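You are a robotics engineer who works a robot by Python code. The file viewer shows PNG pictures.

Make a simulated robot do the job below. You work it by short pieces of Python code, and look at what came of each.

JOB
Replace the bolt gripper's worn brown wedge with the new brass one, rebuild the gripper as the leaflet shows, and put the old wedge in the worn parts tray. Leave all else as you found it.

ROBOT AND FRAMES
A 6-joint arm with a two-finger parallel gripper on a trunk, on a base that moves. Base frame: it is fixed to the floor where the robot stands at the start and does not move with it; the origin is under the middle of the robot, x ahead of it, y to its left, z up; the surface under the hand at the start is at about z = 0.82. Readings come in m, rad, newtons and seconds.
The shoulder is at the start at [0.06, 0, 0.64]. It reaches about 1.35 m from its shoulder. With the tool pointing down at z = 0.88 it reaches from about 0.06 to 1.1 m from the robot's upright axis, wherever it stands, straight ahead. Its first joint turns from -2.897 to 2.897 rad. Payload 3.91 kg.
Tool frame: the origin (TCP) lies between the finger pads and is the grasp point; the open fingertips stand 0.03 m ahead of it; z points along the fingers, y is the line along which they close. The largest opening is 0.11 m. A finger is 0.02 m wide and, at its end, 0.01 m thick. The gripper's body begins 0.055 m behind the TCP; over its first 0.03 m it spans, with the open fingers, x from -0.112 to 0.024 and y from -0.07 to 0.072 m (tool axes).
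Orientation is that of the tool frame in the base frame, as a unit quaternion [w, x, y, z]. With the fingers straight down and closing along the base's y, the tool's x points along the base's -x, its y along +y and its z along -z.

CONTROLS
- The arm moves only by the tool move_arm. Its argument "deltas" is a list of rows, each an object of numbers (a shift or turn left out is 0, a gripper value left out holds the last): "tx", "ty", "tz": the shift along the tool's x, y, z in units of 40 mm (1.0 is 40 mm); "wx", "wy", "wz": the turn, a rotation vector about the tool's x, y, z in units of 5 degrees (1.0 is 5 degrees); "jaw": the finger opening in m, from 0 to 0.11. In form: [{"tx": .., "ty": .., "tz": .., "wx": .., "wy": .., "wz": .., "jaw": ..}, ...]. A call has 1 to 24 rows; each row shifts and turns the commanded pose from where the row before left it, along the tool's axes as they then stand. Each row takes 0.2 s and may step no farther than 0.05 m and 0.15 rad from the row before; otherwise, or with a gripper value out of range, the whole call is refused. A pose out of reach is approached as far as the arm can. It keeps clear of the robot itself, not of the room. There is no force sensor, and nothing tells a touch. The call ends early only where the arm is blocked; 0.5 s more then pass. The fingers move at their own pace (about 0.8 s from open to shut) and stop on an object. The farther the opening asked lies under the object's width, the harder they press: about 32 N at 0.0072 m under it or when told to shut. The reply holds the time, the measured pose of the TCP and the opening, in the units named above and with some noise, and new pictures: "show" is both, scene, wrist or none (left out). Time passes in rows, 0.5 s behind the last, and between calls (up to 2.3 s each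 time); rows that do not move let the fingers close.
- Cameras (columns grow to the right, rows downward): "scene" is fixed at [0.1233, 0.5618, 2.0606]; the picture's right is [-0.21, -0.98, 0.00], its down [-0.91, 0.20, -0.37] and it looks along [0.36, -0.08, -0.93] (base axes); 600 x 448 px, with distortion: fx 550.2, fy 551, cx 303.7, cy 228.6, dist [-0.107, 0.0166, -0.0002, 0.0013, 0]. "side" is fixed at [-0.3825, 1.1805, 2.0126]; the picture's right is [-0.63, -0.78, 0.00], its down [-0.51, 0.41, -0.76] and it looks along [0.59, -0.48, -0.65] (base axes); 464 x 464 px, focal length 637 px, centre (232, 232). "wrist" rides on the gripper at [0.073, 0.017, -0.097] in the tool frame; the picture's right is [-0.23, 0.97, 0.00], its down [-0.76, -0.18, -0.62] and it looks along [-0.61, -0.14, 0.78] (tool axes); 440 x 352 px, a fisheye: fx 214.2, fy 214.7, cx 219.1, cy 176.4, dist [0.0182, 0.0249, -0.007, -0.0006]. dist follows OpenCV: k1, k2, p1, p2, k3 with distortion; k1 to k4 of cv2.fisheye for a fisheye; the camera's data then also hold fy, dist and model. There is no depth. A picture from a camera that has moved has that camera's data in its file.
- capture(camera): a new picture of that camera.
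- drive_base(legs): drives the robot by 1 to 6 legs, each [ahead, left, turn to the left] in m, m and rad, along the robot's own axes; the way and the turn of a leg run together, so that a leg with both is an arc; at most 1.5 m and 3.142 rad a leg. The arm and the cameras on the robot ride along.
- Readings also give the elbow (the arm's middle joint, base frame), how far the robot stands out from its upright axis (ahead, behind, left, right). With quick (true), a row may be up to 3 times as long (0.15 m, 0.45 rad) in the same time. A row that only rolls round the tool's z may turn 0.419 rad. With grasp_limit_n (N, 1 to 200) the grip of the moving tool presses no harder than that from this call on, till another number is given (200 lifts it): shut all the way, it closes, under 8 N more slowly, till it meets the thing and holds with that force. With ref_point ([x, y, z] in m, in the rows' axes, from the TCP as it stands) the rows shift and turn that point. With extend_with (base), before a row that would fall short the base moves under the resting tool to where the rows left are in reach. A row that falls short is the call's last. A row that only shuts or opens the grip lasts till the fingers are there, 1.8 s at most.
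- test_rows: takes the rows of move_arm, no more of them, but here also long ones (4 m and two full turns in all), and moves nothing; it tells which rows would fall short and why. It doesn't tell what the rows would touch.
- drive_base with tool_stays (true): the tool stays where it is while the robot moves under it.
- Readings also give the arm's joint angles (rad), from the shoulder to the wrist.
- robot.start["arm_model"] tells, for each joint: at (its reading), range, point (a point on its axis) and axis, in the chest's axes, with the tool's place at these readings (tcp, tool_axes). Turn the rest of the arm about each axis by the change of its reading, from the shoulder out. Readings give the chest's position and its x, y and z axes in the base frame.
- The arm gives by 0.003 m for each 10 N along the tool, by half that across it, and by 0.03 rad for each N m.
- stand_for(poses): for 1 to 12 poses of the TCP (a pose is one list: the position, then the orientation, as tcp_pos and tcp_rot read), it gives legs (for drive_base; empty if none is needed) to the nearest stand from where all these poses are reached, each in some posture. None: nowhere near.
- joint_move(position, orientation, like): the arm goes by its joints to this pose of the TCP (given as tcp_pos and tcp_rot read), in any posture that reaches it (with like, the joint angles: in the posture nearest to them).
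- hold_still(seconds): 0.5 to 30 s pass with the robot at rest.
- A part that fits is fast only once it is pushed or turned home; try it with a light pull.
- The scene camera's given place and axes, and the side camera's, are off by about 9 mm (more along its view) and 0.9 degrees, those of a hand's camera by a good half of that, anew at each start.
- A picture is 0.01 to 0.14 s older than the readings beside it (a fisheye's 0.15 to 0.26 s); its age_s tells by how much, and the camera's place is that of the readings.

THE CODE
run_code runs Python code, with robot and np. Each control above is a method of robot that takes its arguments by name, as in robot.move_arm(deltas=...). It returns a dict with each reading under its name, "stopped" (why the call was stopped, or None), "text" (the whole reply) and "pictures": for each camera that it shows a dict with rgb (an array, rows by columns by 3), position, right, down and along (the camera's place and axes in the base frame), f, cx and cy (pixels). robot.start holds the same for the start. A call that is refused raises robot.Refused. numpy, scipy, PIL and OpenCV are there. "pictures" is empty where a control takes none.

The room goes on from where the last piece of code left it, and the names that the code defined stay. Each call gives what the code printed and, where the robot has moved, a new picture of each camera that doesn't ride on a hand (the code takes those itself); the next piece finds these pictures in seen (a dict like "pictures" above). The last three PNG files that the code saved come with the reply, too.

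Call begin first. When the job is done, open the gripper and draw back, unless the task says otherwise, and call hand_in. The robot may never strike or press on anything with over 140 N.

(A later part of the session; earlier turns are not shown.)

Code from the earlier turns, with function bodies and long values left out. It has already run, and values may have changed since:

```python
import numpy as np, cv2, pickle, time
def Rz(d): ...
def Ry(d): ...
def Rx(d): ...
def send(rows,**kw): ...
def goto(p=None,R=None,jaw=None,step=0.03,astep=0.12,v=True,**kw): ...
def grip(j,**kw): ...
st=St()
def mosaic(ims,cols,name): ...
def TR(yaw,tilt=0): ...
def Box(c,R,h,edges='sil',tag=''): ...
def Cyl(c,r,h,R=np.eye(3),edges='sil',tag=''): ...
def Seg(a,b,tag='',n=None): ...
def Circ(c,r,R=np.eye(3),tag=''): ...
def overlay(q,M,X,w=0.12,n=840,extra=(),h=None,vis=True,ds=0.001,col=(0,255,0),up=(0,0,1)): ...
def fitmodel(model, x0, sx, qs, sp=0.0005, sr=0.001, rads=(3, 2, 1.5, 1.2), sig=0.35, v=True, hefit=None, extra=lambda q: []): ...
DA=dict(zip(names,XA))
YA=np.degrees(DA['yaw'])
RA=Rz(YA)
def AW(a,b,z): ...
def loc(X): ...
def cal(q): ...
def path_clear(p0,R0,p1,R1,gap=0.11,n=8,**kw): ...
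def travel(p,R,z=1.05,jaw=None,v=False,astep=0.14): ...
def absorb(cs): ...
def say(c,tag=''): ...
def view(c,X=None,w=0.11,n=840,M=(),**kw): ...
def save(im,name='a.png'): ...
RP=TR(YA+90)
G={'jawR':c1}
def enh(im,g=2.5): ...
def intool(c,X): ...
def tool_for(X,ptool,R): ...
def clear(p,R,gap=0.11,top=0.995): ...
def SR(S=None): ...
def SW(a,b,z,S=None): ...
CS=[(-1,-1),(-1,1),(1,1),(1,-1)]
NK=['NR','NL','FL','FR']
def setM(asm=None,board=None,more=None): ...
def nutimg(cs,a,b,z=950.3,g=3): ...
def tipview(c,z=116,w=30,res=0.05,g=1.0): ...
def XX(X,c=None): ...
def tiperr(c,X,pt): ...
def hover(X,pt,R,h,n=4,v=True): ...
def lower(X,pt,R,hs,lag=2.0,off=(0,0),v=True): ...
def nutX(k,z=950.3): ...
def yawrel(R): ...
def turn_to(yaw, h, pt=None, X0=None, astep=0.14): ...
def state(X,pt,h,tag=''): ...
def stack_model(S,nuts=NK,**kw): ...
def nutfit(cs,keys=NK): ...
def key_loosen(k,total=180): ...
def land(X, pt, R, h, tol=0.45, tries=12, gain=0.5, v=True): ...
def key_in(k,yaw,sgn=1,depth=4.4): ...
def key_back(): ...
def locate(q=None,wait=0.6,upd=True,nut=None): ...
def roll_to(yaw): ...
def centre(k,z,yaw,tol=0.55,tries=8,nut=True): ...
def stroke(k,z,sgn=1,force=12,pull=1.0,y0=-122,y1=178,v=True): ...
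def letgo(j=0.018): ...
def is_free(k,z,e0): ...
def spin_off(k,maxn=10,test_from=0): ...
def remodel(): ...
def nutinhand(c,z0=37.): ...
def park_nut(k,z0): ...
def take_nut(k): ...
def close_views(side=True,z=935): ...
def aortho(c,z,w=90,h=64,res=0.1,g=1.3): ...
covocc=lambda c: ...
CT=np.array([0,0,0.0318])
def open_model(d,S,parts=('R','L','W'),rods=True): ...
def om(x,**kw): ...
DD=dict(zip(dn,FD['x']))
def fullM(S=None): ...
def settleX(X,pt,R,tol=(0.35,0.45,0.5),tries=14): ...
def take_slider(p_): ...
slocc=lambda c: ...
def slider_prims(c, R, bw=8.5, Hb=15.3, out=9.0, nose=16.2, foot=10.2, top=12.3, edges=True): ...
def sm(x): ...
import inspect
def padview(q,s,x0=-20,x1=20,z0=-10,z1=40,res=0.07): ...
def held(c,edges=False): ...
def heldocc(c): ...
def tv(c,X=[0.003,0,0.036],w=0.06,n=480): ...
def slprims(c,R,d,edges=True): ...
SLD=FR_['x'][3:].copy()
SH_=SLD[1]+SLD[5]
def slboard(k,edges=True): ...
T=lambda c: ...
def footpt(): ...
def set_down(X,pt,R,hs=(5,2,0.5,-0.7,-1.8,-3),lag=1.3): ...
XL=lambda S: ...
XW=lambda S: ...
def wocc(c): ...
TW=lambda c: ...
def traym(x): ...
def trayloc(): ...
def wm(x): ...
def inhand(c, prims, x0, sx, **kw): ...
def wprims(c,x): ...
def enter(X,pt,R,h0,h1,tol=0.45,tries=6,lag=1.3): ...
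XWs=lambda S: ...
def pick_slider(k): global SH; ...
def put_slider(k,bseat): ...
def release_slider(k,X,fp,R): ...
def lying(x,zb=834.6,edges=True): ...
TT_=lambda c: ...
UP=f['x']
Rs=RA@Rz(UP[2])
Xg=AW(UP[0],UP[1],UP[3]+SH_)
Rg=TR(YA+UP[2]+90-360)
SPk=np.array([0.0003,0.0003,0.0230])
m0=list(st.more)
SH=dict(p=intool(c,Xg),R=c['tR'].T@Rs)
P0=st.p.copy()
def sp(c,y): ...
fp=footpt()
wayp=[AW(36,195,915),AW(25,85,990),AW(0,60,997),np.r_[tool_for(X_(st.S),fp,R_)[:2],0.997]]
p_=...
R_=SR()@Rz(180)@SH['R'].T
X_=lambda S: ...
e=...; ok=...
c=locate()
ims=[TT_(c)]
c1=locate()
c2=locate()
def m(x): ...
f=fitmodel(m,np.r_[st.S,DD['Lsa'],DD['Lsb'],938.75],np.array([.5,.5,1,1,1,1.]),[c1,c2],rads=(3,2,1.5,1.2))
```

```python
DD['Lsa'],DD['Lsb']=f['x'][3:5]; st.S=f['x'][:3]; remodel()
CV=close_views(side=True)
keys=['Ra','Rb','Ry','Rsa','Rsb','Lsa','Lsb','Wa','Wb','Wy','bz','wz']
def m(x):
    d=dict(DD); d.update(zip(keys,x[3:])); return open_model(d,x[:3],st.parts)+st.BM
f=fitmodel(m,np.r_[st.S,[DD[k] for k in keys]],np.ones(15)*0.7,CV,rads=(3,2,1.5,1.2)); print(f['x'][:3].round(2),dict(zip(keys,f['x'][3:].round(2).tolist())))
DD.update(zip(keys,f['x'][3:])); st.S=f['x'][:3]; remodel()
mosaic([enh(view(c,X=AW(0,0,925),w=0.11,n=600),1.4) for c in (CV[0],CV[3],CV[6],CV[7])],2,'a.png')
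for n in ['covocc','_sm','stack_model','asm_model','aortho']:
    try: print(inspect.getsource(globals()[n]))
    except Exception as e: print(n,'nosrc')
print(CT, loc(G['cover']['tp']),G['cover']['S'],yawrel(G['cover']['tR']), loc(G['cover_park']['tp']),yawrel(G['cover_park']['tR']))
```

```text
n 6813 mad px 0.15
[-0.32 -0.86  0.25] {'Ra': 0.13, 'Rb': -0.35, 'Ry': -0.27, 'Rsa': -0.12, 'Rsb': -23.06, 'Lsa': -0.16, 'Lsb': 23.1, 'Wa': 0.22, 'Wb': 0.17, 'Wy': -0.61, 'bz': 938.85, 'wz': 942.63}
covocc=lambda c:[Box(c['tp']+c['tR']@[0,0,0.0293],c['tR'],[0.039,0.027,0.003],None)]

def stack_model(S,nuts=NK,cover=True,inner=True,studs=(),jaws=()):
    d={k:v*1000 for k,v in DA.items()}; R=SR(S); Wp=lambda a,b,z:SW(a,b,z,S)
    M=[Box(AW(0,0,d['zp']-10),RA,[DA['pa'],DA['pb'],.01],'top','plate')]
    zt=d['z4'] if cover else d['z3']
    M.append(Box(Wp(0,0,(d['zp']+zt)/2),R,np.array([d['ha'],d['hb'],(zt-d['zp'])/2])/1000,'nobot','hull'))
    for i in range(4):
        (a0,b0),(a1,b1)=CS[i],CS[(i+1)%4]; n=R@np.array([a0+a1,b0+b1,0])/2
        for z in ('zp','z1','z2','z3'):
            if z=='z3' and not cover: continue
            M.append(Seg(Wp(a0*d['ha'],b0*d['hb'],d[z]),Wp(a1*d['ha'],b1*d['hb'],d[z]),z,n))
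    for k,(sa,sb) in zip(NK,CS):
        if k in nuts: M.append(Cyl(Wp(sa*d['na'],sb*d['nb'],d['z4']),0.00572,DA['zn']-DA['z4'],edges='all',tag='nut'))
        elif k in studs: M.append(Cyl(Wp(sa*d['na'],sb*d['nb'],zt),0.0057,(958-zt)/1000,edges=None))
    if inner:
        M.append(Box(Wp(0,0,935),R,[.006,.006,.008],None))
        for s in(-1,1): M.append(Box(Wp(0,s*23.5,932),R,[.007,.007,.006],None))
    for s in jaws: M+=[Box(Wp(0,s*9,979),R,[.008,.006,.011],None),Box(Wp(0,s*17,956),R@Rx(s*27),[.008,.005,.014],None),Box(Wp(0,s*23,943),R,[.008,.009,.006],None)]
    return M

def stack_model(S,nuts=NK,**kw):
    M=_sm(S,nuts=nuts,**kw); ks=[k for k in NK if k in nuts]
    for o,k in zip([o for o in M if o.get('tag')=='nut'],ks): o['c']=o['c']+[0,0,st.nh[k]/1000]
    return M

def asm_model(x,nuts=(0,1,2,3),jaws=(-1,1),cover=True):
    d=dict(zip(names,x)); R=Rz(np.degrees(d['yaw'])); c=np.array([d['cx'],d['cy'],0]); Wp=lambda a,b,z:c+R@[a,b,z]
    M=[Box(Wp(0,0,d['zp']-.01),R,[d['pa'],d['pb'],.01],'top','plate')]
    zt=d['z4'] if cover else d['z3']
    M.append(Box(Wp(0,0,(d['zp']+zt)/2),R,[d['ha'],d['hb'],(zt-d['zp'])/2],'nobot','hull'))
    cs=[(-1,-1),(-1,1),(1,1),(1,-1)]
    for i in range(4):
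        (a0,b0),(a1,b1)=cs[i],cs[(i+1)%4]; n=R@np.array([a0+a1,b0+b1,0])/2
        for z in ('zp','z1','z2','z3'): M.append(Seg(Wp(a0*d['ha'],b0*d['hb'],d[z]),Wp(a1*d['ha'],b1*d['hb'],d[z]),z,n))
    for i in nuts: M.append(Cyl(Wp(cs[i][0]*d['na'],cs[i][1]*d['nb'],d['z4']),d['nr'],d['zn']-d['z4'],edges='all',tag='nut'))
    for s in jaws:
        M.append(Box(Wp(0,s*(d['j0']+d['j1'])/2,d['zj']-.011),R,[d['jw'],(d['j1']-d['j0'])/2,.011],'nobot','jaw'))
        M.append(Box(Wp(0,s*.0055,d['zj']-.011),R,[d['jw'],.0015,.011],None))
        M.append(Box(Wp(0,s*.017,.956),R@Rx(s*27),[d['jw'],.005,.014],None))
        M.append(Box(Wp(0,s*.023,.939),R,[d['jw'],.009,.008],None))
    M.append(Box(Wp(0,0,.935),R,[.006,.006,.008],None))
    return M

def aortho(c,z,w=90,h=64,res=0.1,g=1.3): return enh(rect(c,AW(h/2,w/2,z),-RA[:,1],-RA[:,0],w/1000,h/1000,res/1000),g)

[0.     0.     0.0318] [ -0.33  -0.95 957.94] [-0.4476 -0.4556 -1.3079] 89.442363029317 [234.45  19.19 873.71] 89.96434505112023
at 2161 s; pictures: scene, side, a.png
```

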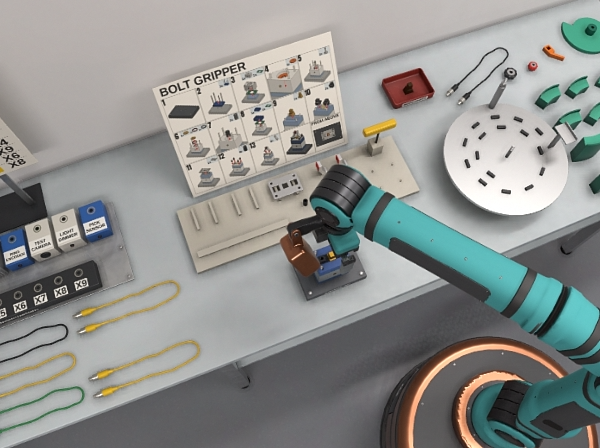

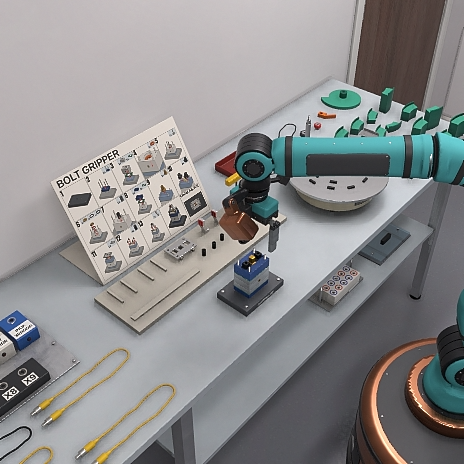

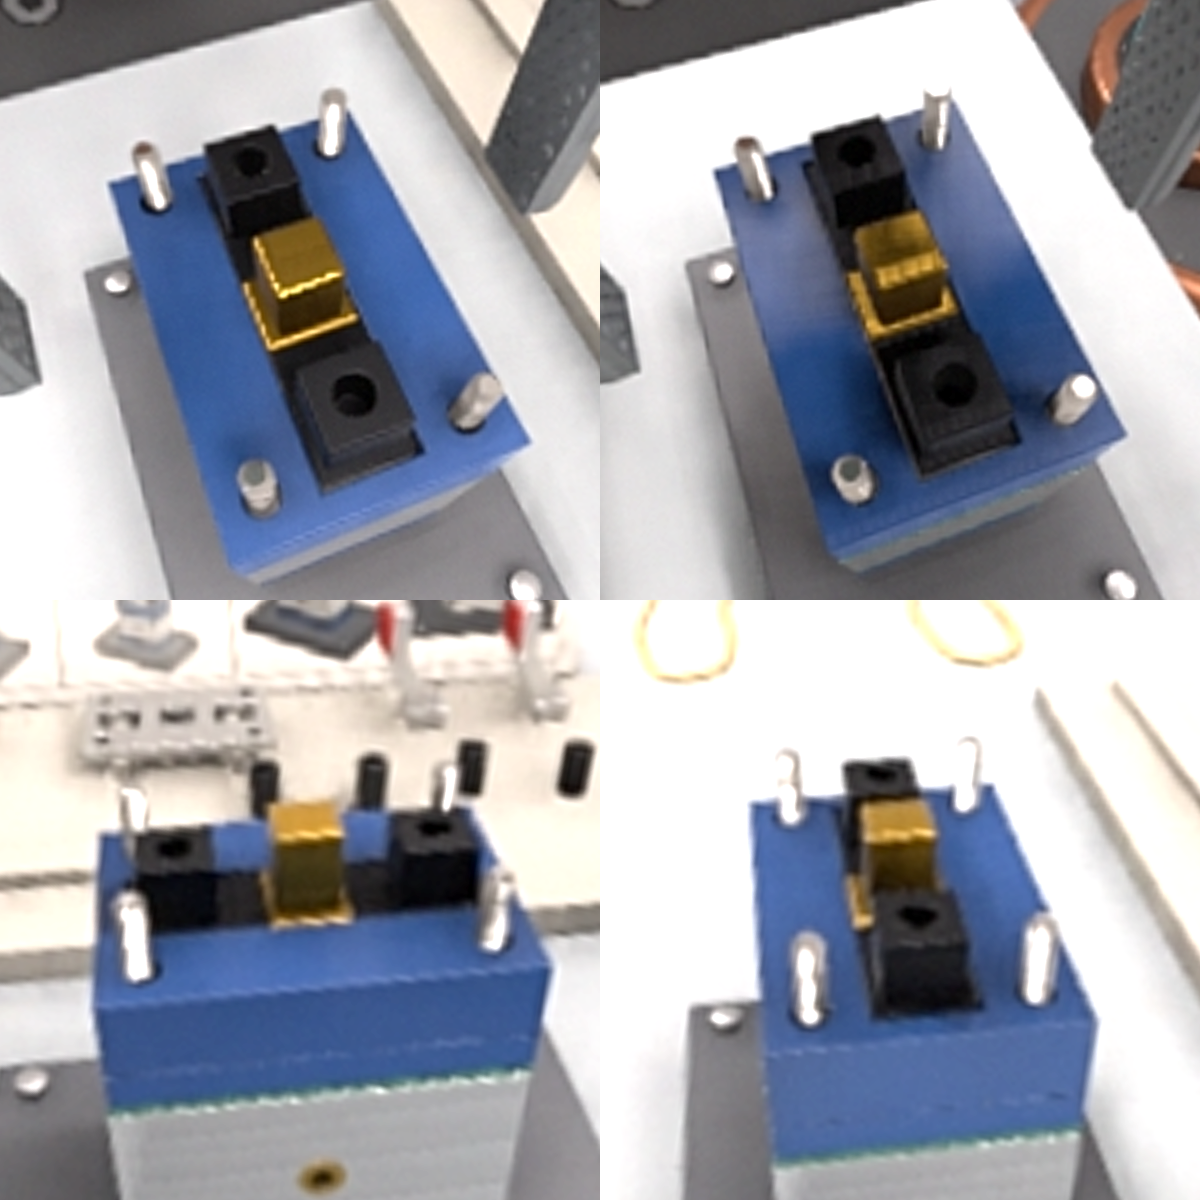

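```python
def covprims(c,R,d,edges=True):
    # c: centre of the top face
    ha,hb,wc,wa,wb,wcb,hr=d; Wp=lambda a,b,z=0:c+R@np.array([a,b,z])/1000
    M=[Box(Wp(0,0,-2.5),R,np.array([ha,hb,2.5])/1000,'sil','hull')]
    for cb,h0,h1 in ((0,wc,wc),(wcb,wa,wb),(-wcb,wa,wb)):
        for i in range(4):
            (a0,b0),(a1,b1)=CS[i],CS[(i+1)%4]; M.append(Seg(Wp(a0*h0,cb+b0*h1,.02),Wp(a1*h0,cb+b1*h1,.02),'win'))
    for sa,sb in CS: M.append(Circ(Wp(sa*17.91,sb*29.89,.02),hr/1000,R))
    return M
covbox=st.loose.pop('cover'); remodel(); base=fullM()
Pc=AW(234.45,19.2,873.7); print(clear(Pc,RP,0.064))
travel(Pc+[0,0,0.04],RP,z=1.02,jaw=0.064); send([{'jaw':0.09}]); c1=locate(); absorb([c1])
goto(Pc+RA@[0.0,0.035,0.02],RP,v=False); c2=locate(); goto(Pc+RA@[0.0,0.0,0.015],RP,v=False); c3=locate()
x0=np.array([234.45,19.2,0,846.8,25.75,37.75,7,7.85,8.75,23,3.25])
f=fitmodel(lambda x:covprims(AW(x[0],x[1],x[3]),RA@Rz(x[2]),x[4:])+base,x0,np.array([1,1,1,.5,.4,.4,.4,.4,.4,1,.3]),[c1,c2,c3],rads=(3,2,1.5,1.2)); CVX=f['x']; print(CVX.round(2))
mosaic([overlay(c,covprims(AW(CVX[0],CVX[1],CVX[3]),RA@Rz(CVX[2]),CVX[4:]),AW(234,19,846),w=0.1,n=700) for c in f['cams'][1:]],2,'a.png')
```

```text
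{'table': 0.009, 'asm': 0.127, 'leaf': 0.02, 'key': 0.11, 'turn': 0.262}
n 1614 mad px 0.12
[233.99  19.19   0.07 847.41  25.79  37.37   6.86   7.82   8.49  23.39   2.97]
at 2169 s; pictures: scene, side, a.png
```

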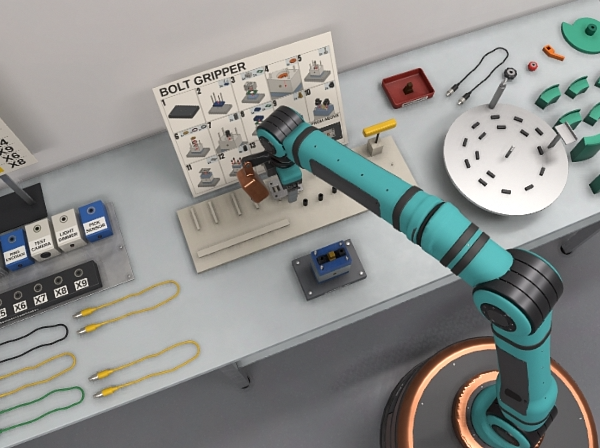

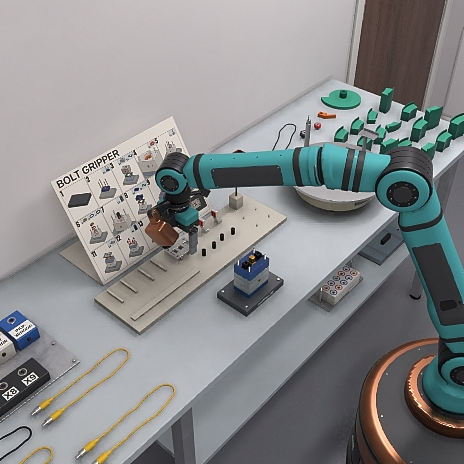

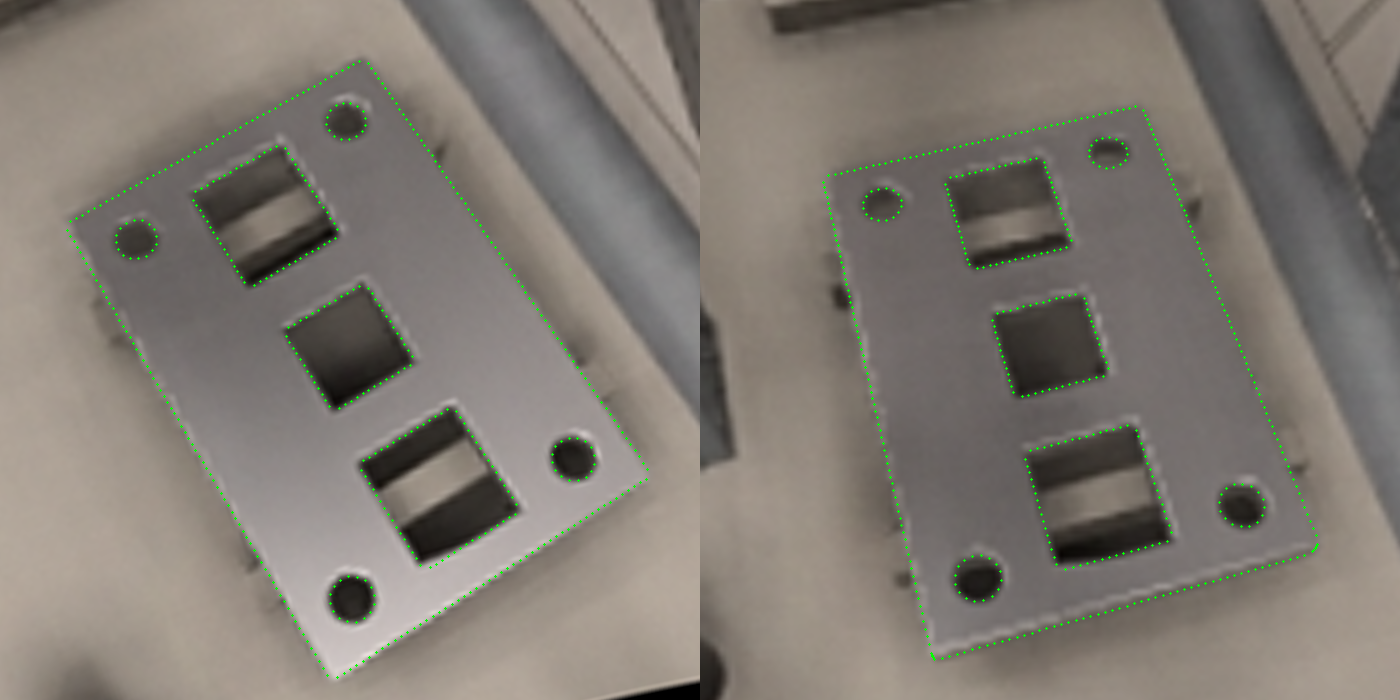

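```python
Xc=AW(CVX[0],CVX[1],CVX[3]); Rc=RA@Rz(CVX[2]); Rg=TR(YA+CVX[2]+90); CP=np.array([0,0.0003,0.0261])
m0=list(st.more); setM(more=m0+covprims(Xc,Rc,CVX[4:])); send([{'jaw':0.062}])
c=hover(Xc,CP,Rg,9,2); c,ok=lower(Xc,CP,Rg,[4,1.5],lag=2); assert ok; c=settleX(Xc,CP,Rg,tol=(0.5,0.6,0.35))
grip(0.0,grasp_limit_n=30); c=locate(); say(c,'closed'); G['cover2']=c
CH=dict(p=intool(c,Xc),R=c['tR'].T@Rc); print(CH['p']*1000); setM(more=m0); st.extra=covocc
P0=st.p.copy(); ims=[]
for d in ((0,0,2),(0,0,5),(-8,0,5),(0,0,5),(0,0,15)):
    goto(P0+RA@np.array(d)/1000,v=False,step=0.003); assert st.last['finger_gap']>0.05
c=locate(); say(c)
def cp(c,y): return covprims(c['tp']+c['tR']@(y[:3]/1000),c['tR']@CH['R']@Rz(y[5])@Ry(y[4])@Rx(y[3]),CVX[4:])
for q_ in (G['cover2'],c):
    f=inhand(q_,cp,np.r_[CH['p']*1000,0,0,0],np.array([1,1,0.3,1,1,1.])); print('in hand',f['x'].round(2),f['n'])
save(overlay(c,cp(c,f['x']),c['tp']+c['tR']@[0.0,0,0.028],w=0.1,n=700),'a.png')
```

```text
hover mean [-0.37  0.44 -0.34] sd [0.35 0.28 0.3 ] rot [ 0.1  -0.02 -0.16] 478 [0.05 0.07 0.09] S [-0.32 -0.86  0.25]
h 4 tip [-0.51  1.04  4.55] lag 0.5 rot [ 0.15  0.05 -0.11] gap 62.5 S [-0.32 -0.86  0.25]
h 1.5 tip [-0.36  1.01  1.34] lag -0.2 rot [ 0.12  0.04 -0.13] gap 62.5 S [-0.32 -0.86  0.25]
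settle(7) [ 0.27 -0.08 -0.21] rot [ 0.09 -0.   -0.12] S [-0.32 -0.86  0.25]
grip cmd [0.709  0.4692 0.8734] err mm [-0.92  0.96 -0.03] deg [ 0.04 -0.48  0.15] gap 0.0516 t 2186.7
closed tcp [234.32  18.99 873.6 ] cmd [234.4   19.15 873.43] rot [ 0.05 -0.35  0.19] yaw 90.26 gap 51.6 (418, 0.16)
[-0.1719  0.486  26.1818]
 tcp [235.4   19.01 888.33] cmd [234.4   19.15 888.43] rot [ 0.18 -0.51  0.11] yaw 90.18 gap 51.6 (210, 0.09)
in hand [-0.18  0.44 26.13 -0.04 -0.5  -0.09] 231
in hand [-0.17  0.46 26.13  0.17 -0.06  0.04] 211
at 2193 s; pictures: scene, side, a.png
```

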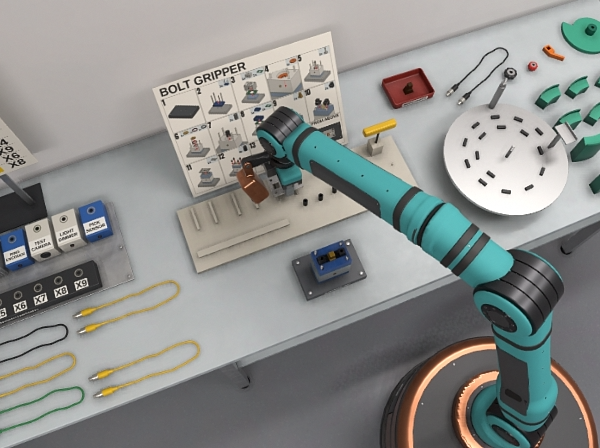

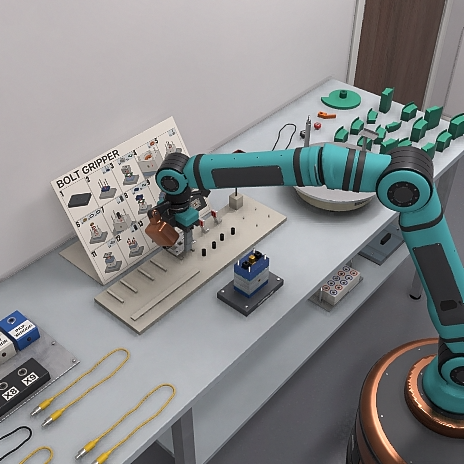

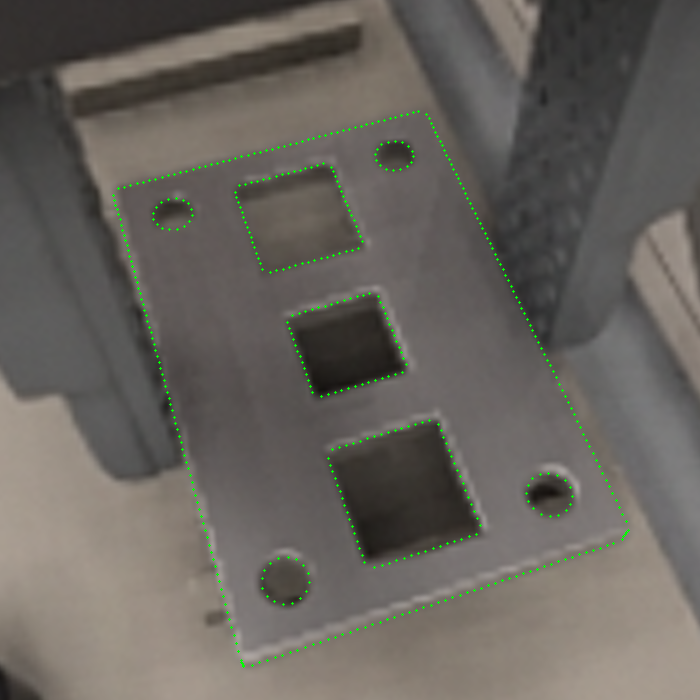

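```python
CH['p']=np.array([-0.17,0.45,26.13])/1000; cb=CH['p']+CH['R']@[0,0,-0.0049]
XC=AW(-0.1,-0.55,926.9); RC=RA@Rz(-0.1)@CH['R'].T
p_=st.p
wayp=[AW(225,25,900),AW(200,60,900),AW(100,60,905),AW(85,40,990),tool_for(XC,cb,RC)+[0,0,0.03]]
for P in wayp: print(path_clear(p_,RC,P,RC,0.052)); p_=P
for P in wayp:
    goto(P,RC,v=False,step=0.010); assert st.last['finger_gap']>0.05
c=locate(); say(c); absorb([c])
c=hover(XC,cb,RC,20,3); c,e=land(XC,cb,RC,17,tol=0.4); print(c['fit'])
Vc=lambda c:enh(view(c,X=AW(0,0,938),w=0.1,n=800),1.2)
mosaic([Vc(c),overlay(c,open_model(DD,st.S,st.parts),AW(0,0,938),w=0.1,n=800)],2,'a.png')
```

```text
{'table': 0.023, 'asm': 0.119, 'leaf': 0.033, 'key': 0.111, 'turn': 0.264}
{'table': 0.035, 'asm': 0.099, 'leaf': 0.047, 'key': 0.12, 'turn': 0.271}
{'table': 0.035, 'asm': 0.009, 'leaf': 0.068, 'key': 0.159, 'turn': 0.286}
{'table': 0.04, 'asm': 0.009, 'leaf': 0.161, 'key': 0.21, 'turn': 0.286}
{'table': 0.123, 'asm': 0.007, 'leaf': 0.213, 'key': 0.236, 'turn': 0.256}
 tcp [ -1.07  -3.6  988.23] cmd [  0.19  -0.74 987.93] rot [0.04 0.02 0.06] yaw 90.15 gap 51.6 (740, 0.12)
hover mean [-0.39  0.45 -0.56] sd [0.16 0.12 0.25] rot [ 0.03 -0.07  0.06] 731 [0.11 0.13 0.17] S [-0.56 -0.49 -0.34]
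land(6) [0.01 0.03 0.39]
(723, 0.12, array([0.44, 0.56, 0.54]), array([0.1 , 0.12, 0.17]))
at 2217 s; pictures: scene, side, a.png
```

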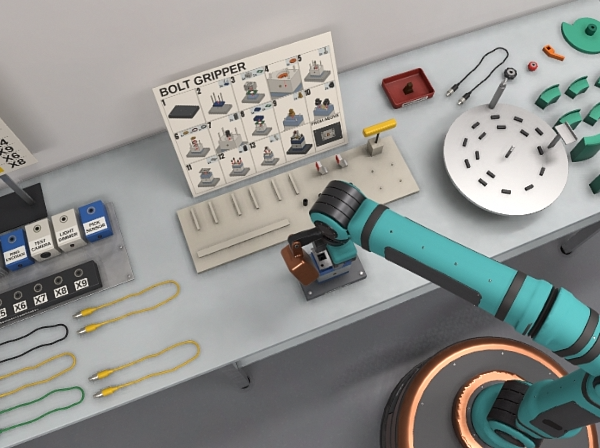

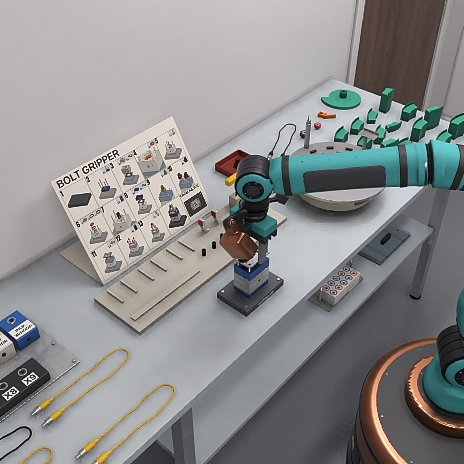

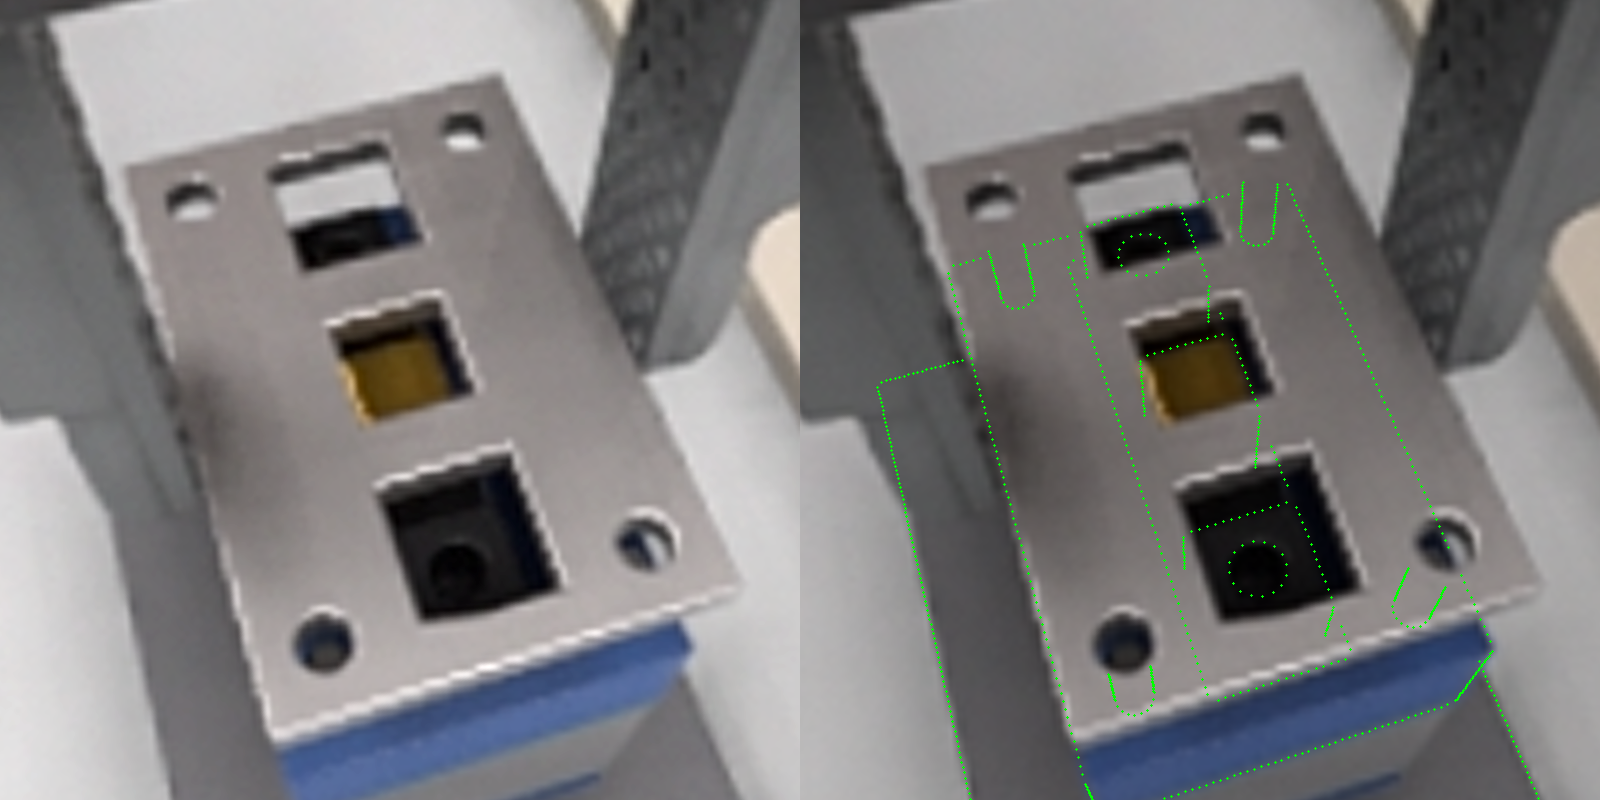

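```python
c,ok=enter(XC,cb,RC,16.8,13.3,tol=0.5); ims=[Vc(c)]
if ok: c,ok=enter(XC,cb,RC,13.0,9.5,tol=0.45)
if ok: c,ok=lower(XC,cb,RC,[6,3,1,-1],lag=1.6)
ims.append(Vc(c)); print(ok); mosaic(ims,2,'a.png')
```

```text
land(2) [0.35 0.26 0.64]
h 13.3 tip [-0.31  0.06 13.88] lag 0.6 rot [-0.03 -0.01  0.07] gap 51.6 S [-0.44 -0.41 -0.03]
land(1) [-0.05  0.28 -0.1 ]
h 9.5 tip [-0.44  0.48  9.42] lag -0.1 rot [ 0.01 -0.02  0.06] gap 51.6 S [-0.26 -0.37 -0.21]
h 6 tip [0.12 0.53 7.13] lag 1.1 rot [-0.    0.03  0.07] gap 51.6 S [-0.14 -0.42 -0.47]
h 3 tip [0.43 0.56 4.46] lag 1.5 rot [ 0.01 -0.01  0.08] gap 51.6 S [-0.17 -0.47 -0.43]
h 1 tip [-0.63  0.14  2.18] lag 1.2 rot [ 0.09 -0.02  0.  ] gap 51.6 S [-0.16 -0.56 -0.08]
h -1 tip [0.02 0.04 0.43] lag 1.4 rot [0.05 0.04 0.06] gap 51.6 S [-0.14 -0.49 -0.05]
True
at 2229 s; pictures: scene, side, a.png
```

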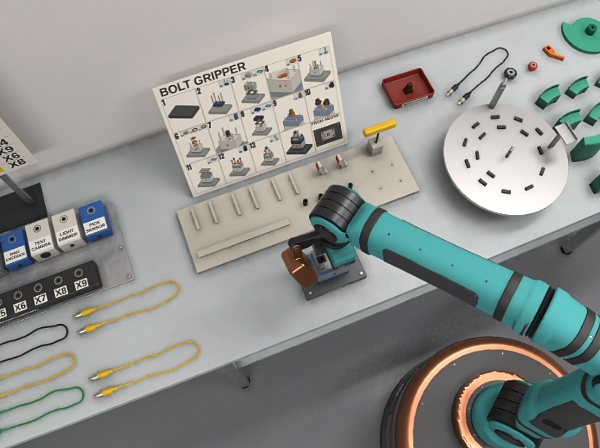

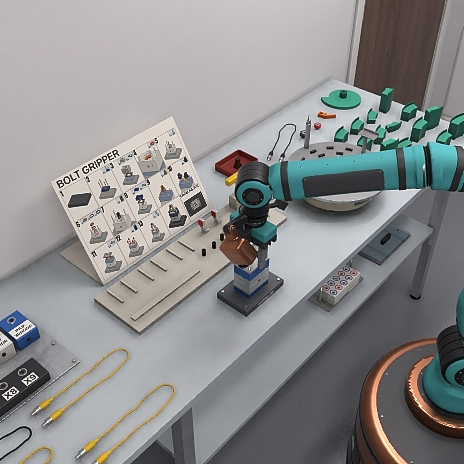

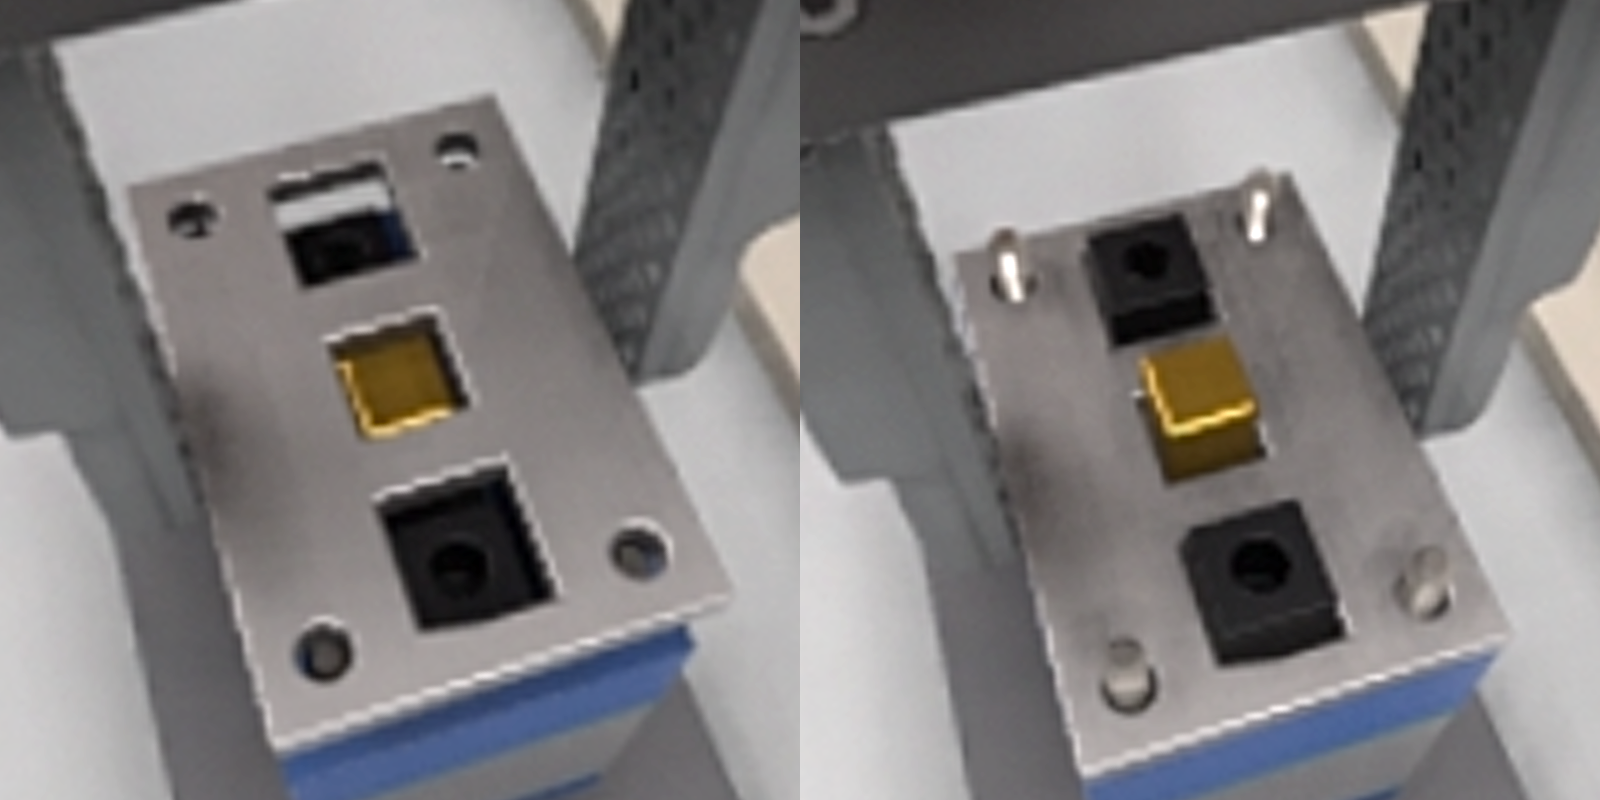

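```python
c,ok=lower(XC,cb,RC,[-2.5,-3.8,-1.2],lag=9); print(loc(c['tp']))
letgo(0.062); goto(st.p+[0,0,0.025],v=False,step=0.005); st.extra=lambda c:[]
print(st.asm,st.on,st.nh)
```

```text
h -2.5 tip [-0.26  0.09  0.21] lag 2.7 rot [-0.01  0.14  0.04] gap 51.6 S [-0.27 -0.49 -0.05]
h -3.8 tip [-0.21  0.1   0.24] lag 4.0 rot [0.01 0.18 0.05] gap 51.6 S [-0.23 -0.48 -0.06]
h -1.2 tip [-0.47  0.39  0.37] lag 1.6 rot [0.04 0.04 0.08] gap 51.6 S [-0.17 -0.47 -0.16]
[ -0.25  -0.37 958.3 ]
{'nuts': [], 'studs': ['NR', 'NL', 'FL', 'FR'], 'cover': False} [] {'NR': np.float64(2.711934225406433), 'NL': np.float64(0.9795402880366983), 'FL': np.float64(2.8595725523588174), 'FR': np.float64(2.115975648449922)}
at 2234 s; pictures: scene, side
```

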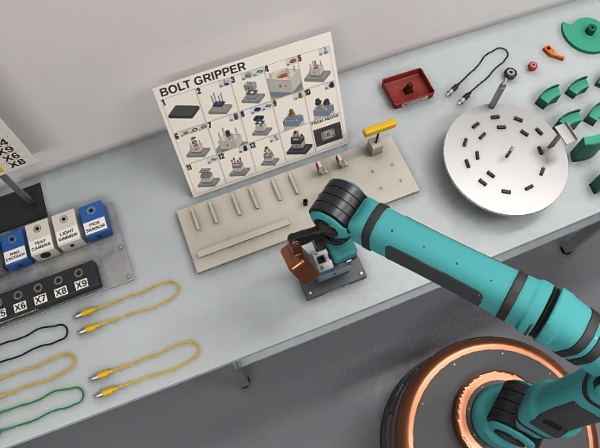

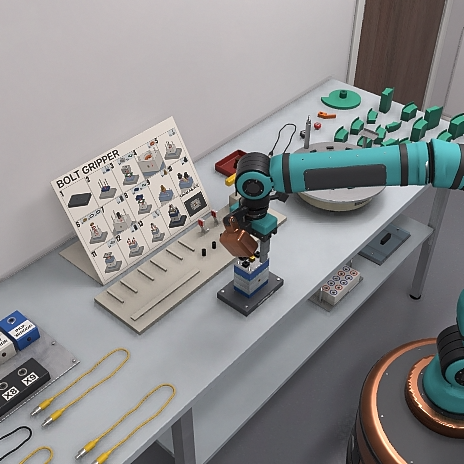

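```python
OFF=dict(ca=-0.4,cb=0,cy=0.1,ba=-0.45,bb=-0.5,by=0.5,la=0,lb=0,ly=0,cz=931.8,Ra=-0.5,Rb=-23.6,La=-0.7,Lb=22.6,Wa=-0.2,Wb=-0.3,bz=938.85)
def comp(S,a,b,y): p=loc(SW(a,b,0,S)); return np.array([p[0],p[1],S[2]+y])
def closed2(S,o=None,nuts=None,jaws=(),holes=True):
    o=o or OFF; nuts=st.on if nuts is None else nuts; d={k:v*1000 for k,v in DA.items()}
    M=[Box(AW(0,0,830.47),RA,[DA['pa'],DA['pb'],.01],'top','plate')]
    Sl=comp(S,o['la'],o['lb'],o['ly']); Sb=comp(S,o['ba'],o['bb'],o['by']); Sc=comp(S,o['ca'],o['cb'],o['cy'])
    M.append(Box(SW(0,0,870.5,Sl),SR(Sl),np.array([25.9,37.9,30])/1000,None,'low'))
    M.append(Box(SW(0,0,913.8,Sb),SR(Sb),np.array([25.75,37.7,13.1])/1000,'sil','hull'))
    cpm=covprims(SW(0,0,o['cz'],Sc),SR(Sc),CVX[4:]); M+=cpm[:1]
    for k,(sa,sb) in zip(NK,CS):
        if k in nuts: M.append(Cyl(SW(sa*17.91,sb*29.89,931.3+st.nh[k],S),0.00572,0.01896,edges='all',tag='nut'))
        elif k in st.busy: M.append(Cyl(SW(sa*17.91,sb*29.89,o['cz'],S),0.0060,0.03,edges=None))
        else: M.append(Cyl(SW(sa*17.91,sb*29.89,o['cz'],S),0.00237,(939-o['cz'])/1000,edges='sil',tag='rod'))
    for p_,s in (('R',-1),('L',1)):
        M.append(Box(SW(o[p_+'a'],o[p_+'b'],(o['bz']+931)/2,S),SR(Sb),np.array([6.92,6.85,(o['bz']-931)/2])/1000,'nobot' if s not in jaws else None,'boss'))
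        if s not in jaws and holes: M.append(Circ(SW(o[p_+'a'],o[p_+'b'],o['bz'],S),0.00335))
    M.append(Box(SW(o['Wa'],o['Wb'],936.8,S),SR(Sb),np.array([5.8,5.8,5.8])/1000,'nobot','post'))
    R=SR(S); Wp=lambda a,b,z:SW(a,b,z,S)
    for s in jaws: M+=[Box(Wp(0,s*9,979),R,[.008,.006,.011],None),Box(Wp(0,s*17,956),R@Rx(s*27),[.008,.005,.014],None),Box(Wp(0,s*23,943),R,[.008,.009,.006],None)]
    return M
st.busy=[]; st.jaws=[]
def fullM(S=None):
    S=st.S if S is None else S
    return closed2(S,jaws=st.jaws)+st.BM+list(st.more)
st.mode='closed'; st.S=np.array([0.13,-0.35,-0.27]); remodel()
send([{'jaw':0.11}],grasp_limit_n=200)
CV=close_views(side=True)
def refit(cs,keys=None):
    keys=keys or [k for k in OFF if k[0]!='l']
    def m(x):
        o=dict(OFF); o.update(zip(keys,x[3:])); return closed2(x[:3],o,jaws=st.jaws)+st.BM
    f=fitmodel(m,np.r_[st.S,[OFF[k] for k in keys]],np.ones(3+len(keys))*0.6,cs,rads=(3,2,1.5,1.2)); print(f['x'][:3].round(2),dict(zip(keys,f['x'][3:].round(2).tolist())))
    OFF.update(zip(keys,f['x'][3:])); st.S=f['x'][:3]; remodel(); return f
f=refit(CV)
mosaic([overlay(c,closed2(st.S),AW(0,0,930),w=0.1,n=700) for c in (f['cams'][0],f['cams'][6])],2,'a.png')
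```

```text
n 5952 mad px 0.14
[ 2.55 -0.36  4.15] {'ca': -0.4, 'cb': 0.0, 'cy': -0.41, 'ba': -0.45, 'bb': -0.5, 'by': 0.49, 'cz': 931.69, 'Ra': -0.56, 'Rb': -23.42, 'La': -0.86, 'Lb': 22.48, 'Wa': -1.33, 'Wb': -0.17, 'bz': 939.09}
at 2267 s; pictures: scene, side, a.png
```

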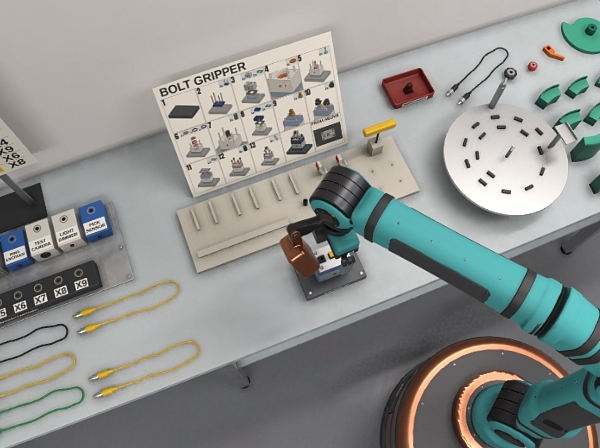

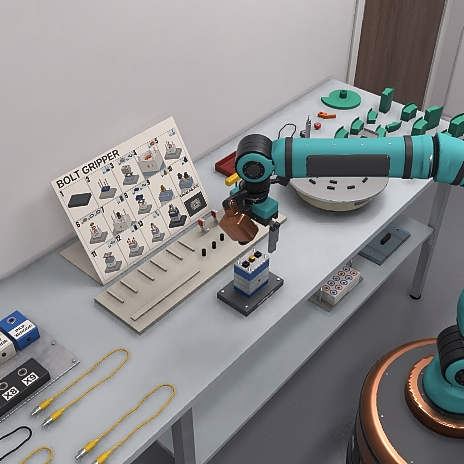

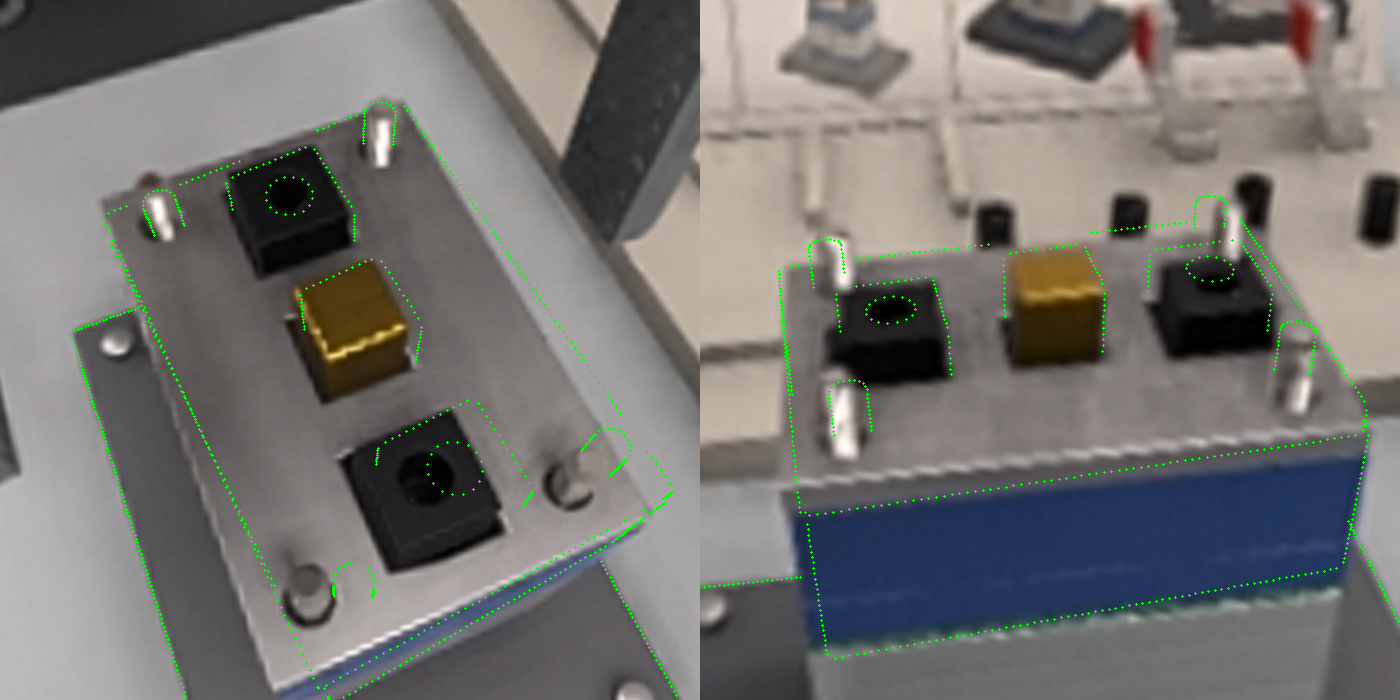

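```python
def comp(S,a,b,y): p=RA.T@(SW(a,b,0,S)-AW(0,0,0))*1000; return np.array([p[0],p[1],S[2]+y])
OFF=dict(ca=-0.4,cb=0,cy=0.1,ba=-0.45,bb=-0.5,by=0.5,la=0,lb=0,ly=0,cz=931.8,Ra=-0.5,Rb=-23.6,La=-0.7,Lb=22.6,Wa=-0.2,Wb=-0.3,bz=938.85)
st.S=np.array([0.13,-0.35,-0.27]); remodel()
CV=[locate(cal(st.pics[c['id']]),upd=False) for c in CV]; print([c['S'].round(2) for c in CV])
f=refit(CV); c=locate(); absorb([c]); say(c)
mosaic([overlay(c,closed2(st.S),AW(0,0,930),w=0.1,n=700) for c in (f['cams'][0],f['cams'][6],f['cams'][1],f['cams'][4])],2,'a.png')
```

```text
[array([-0.08, -0.28, -0.35]), array([-0.11, -0.15, -0.13]), array([-0.12, -0.19, -0.39]), array([ 0.14, -0.69, -0.28]), array([-0.07, -0.38, -0.22]), array([ 0.42, -0.58, -0.39]), array([ 0.21, -0.29, -0.13]), array([ 0.16, -0.2 , -0.1 ])]
n 6835 mad px 0.15
[ 0.13 -0.27 -0.42] {'ca': -0.51, 'cb': -0.21, 'cy': 0.34, 'ba': -0.5, 'bb': -0.47, 'by': 0.68, 'cz': 932.11, 'Ra': -0.22, 'Rb': -23.49, 'La': -0.43, 'Lb': 22.41, 'Wa': -0.29, 'Wb': -0.38, 'bz': 938.8}
 tcp [  -0.24   -0.59 1029.2 ] cmd [   0.    0. 1030.] rot [ 0.02 -0.4  -0.16] yaw 89.84 gap 109.9 (1253, 0.14)
at 2268 s; pictures: scene, side, a.png
```

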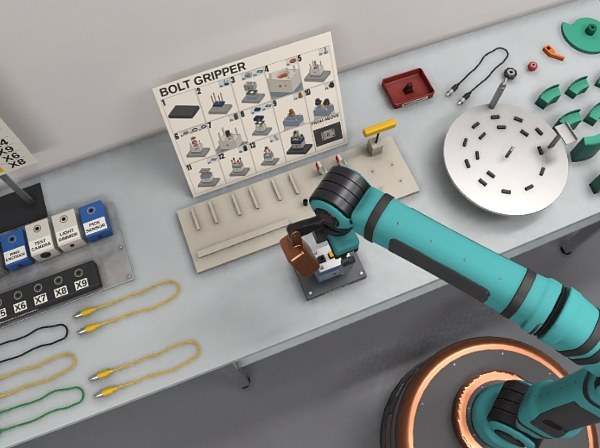

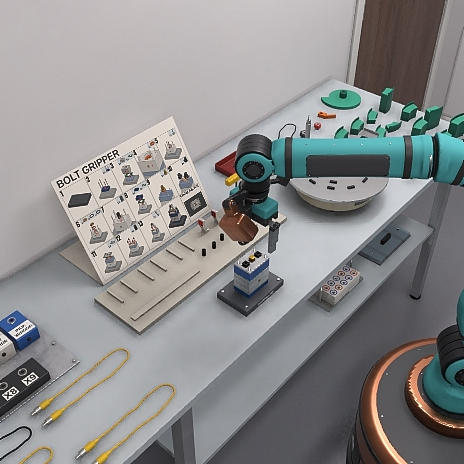

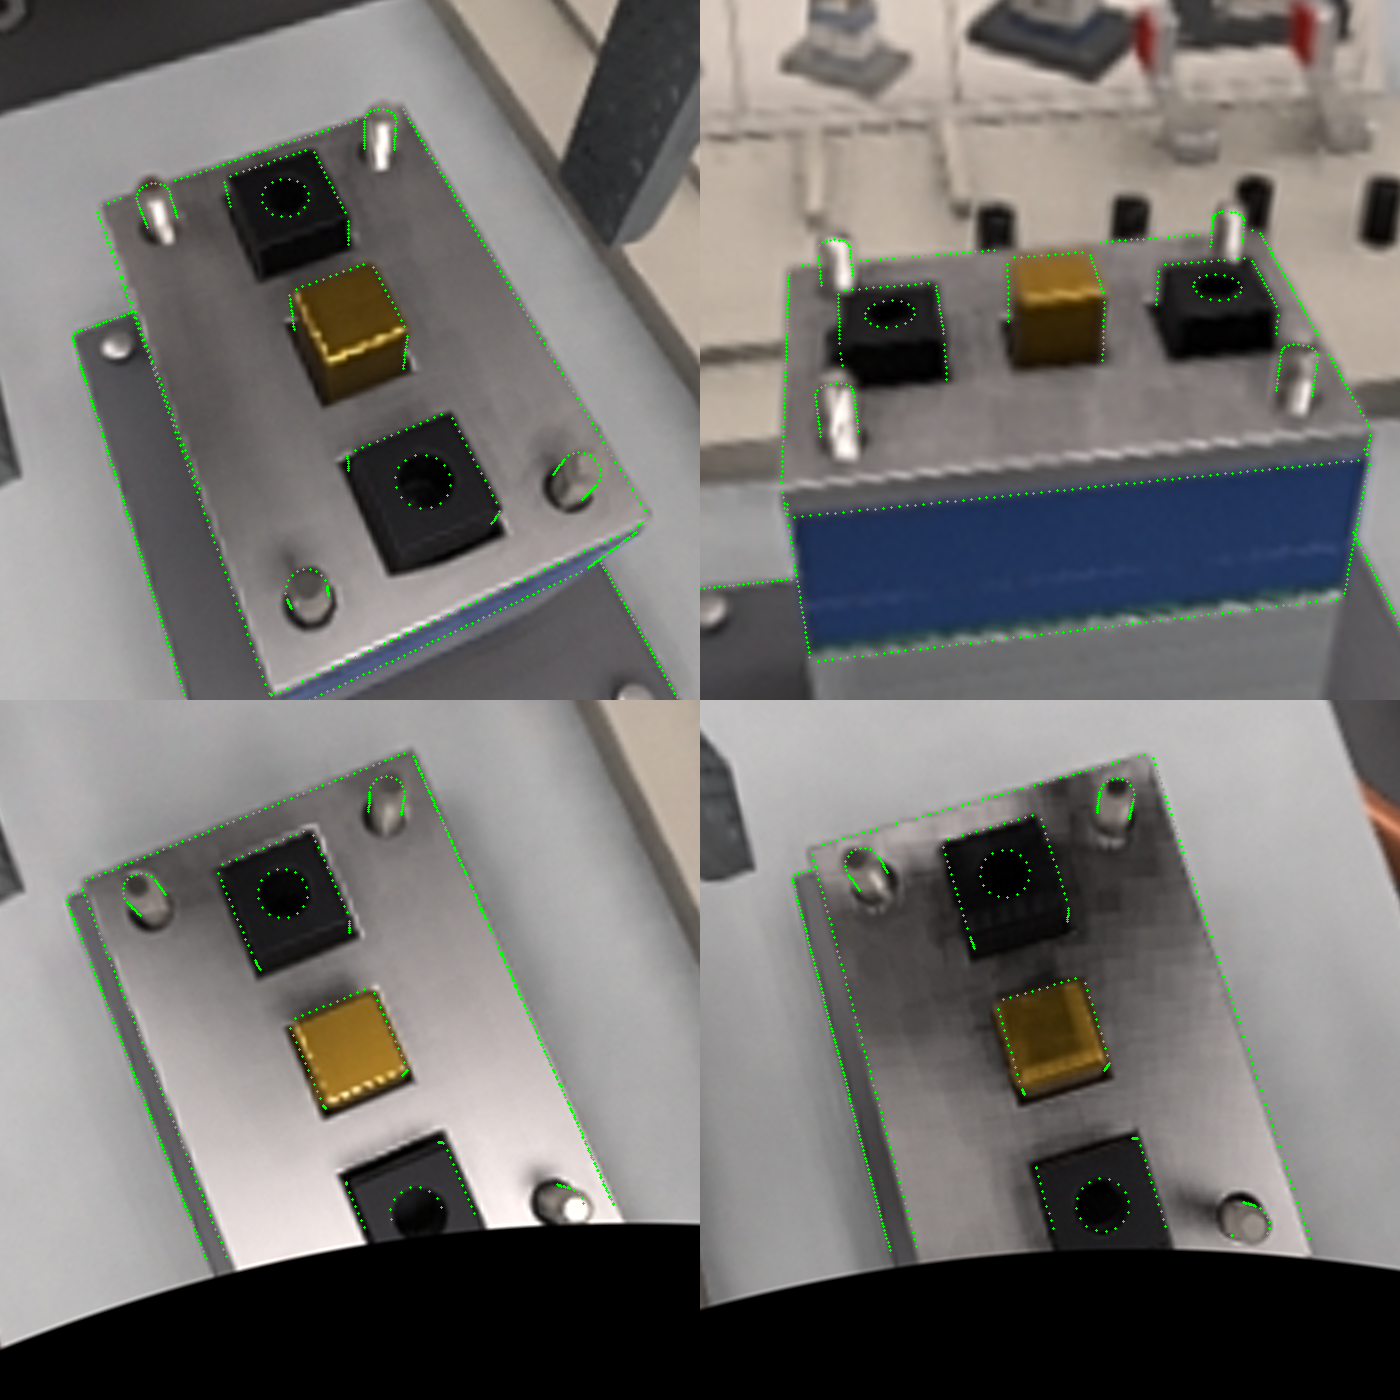

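```python
i0=G['cover']['id']
for i in range(i0-22,i0+1): print(i,loc(cal(st.pics[i])['tp']).round(0),round(st.pics[i]['gap']*1000),end=' | ')
def covfit(cs,x0):
    def m(x): return covprims(AW(x[0],x[1],x[3]),RA@Rz(x[2]),CVX[4:])[:1]+[o for o in covprims(AW(x[0],x[1],x[3]),RA@Rz(x[2]),CVX[4:])[13:]]+[Box(AW(0,0,830.47),RA,[DA['pa'],DA['pb'],.01],'top','plate'),Box(AW(0,0,883),RA,np.array([26.5,38.5,43])/1000,None),Box(AW(0,0,936),RA,np.array([7.5,31,7])/1000,None)]+st.BM
    return fitmodel(m,np.array(x0),np.ones(4),cs,rads=(3,2,1.5,1.2),v=False)['x'].round(2)
print(); print('now',covfit(CV[:6],[-0.4,-0.5,-0.1,931.7]))
```

```text
643 [176. -10. 901.] 20 | 644 [  2.  22. 996.] 110 | 645 [  2.  20. 934.] 110 | 646 [ 17.  57. 944.] 110 | 647 [  2.  76. 934.] 110 | 648 [ -2. -21. 994.] 110 | 649 [ -4. -20. 933.] 110 | 650 [-20. -56. 943.] 110 | 651 [ -4. -74. 935.] 110 | 652 [-45.  -4. 983.] 110 | 653 [ -2. -46. 983.] 110 | 654 [ -0.  -1. 964.] 22 | 655 [ -1.  -1. 964.] 22 | 656 [ -0.  -1. 964.] 22 | 657 [ -2.   0. 962.] 22 | 658 [ -2.  -1. 961.] 22 | 659 [ -2.  -0. 961.] 22 | 660 [ -0.  -0. 957.] 64 | 661 [ -1.  -1. 956.] 64 | 662 [ -1.  -1. 957.] 64 | 663 [ -1.  -1. 957.] 64 | 664 [ -1.  -1. 958.] 64 | 665 [ -1.  -1. 958.] 52 | 
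now [ -0.39  -0.46  -0.05 932.19]
at 2268 s; pictures: none, as the robot has not moved
```

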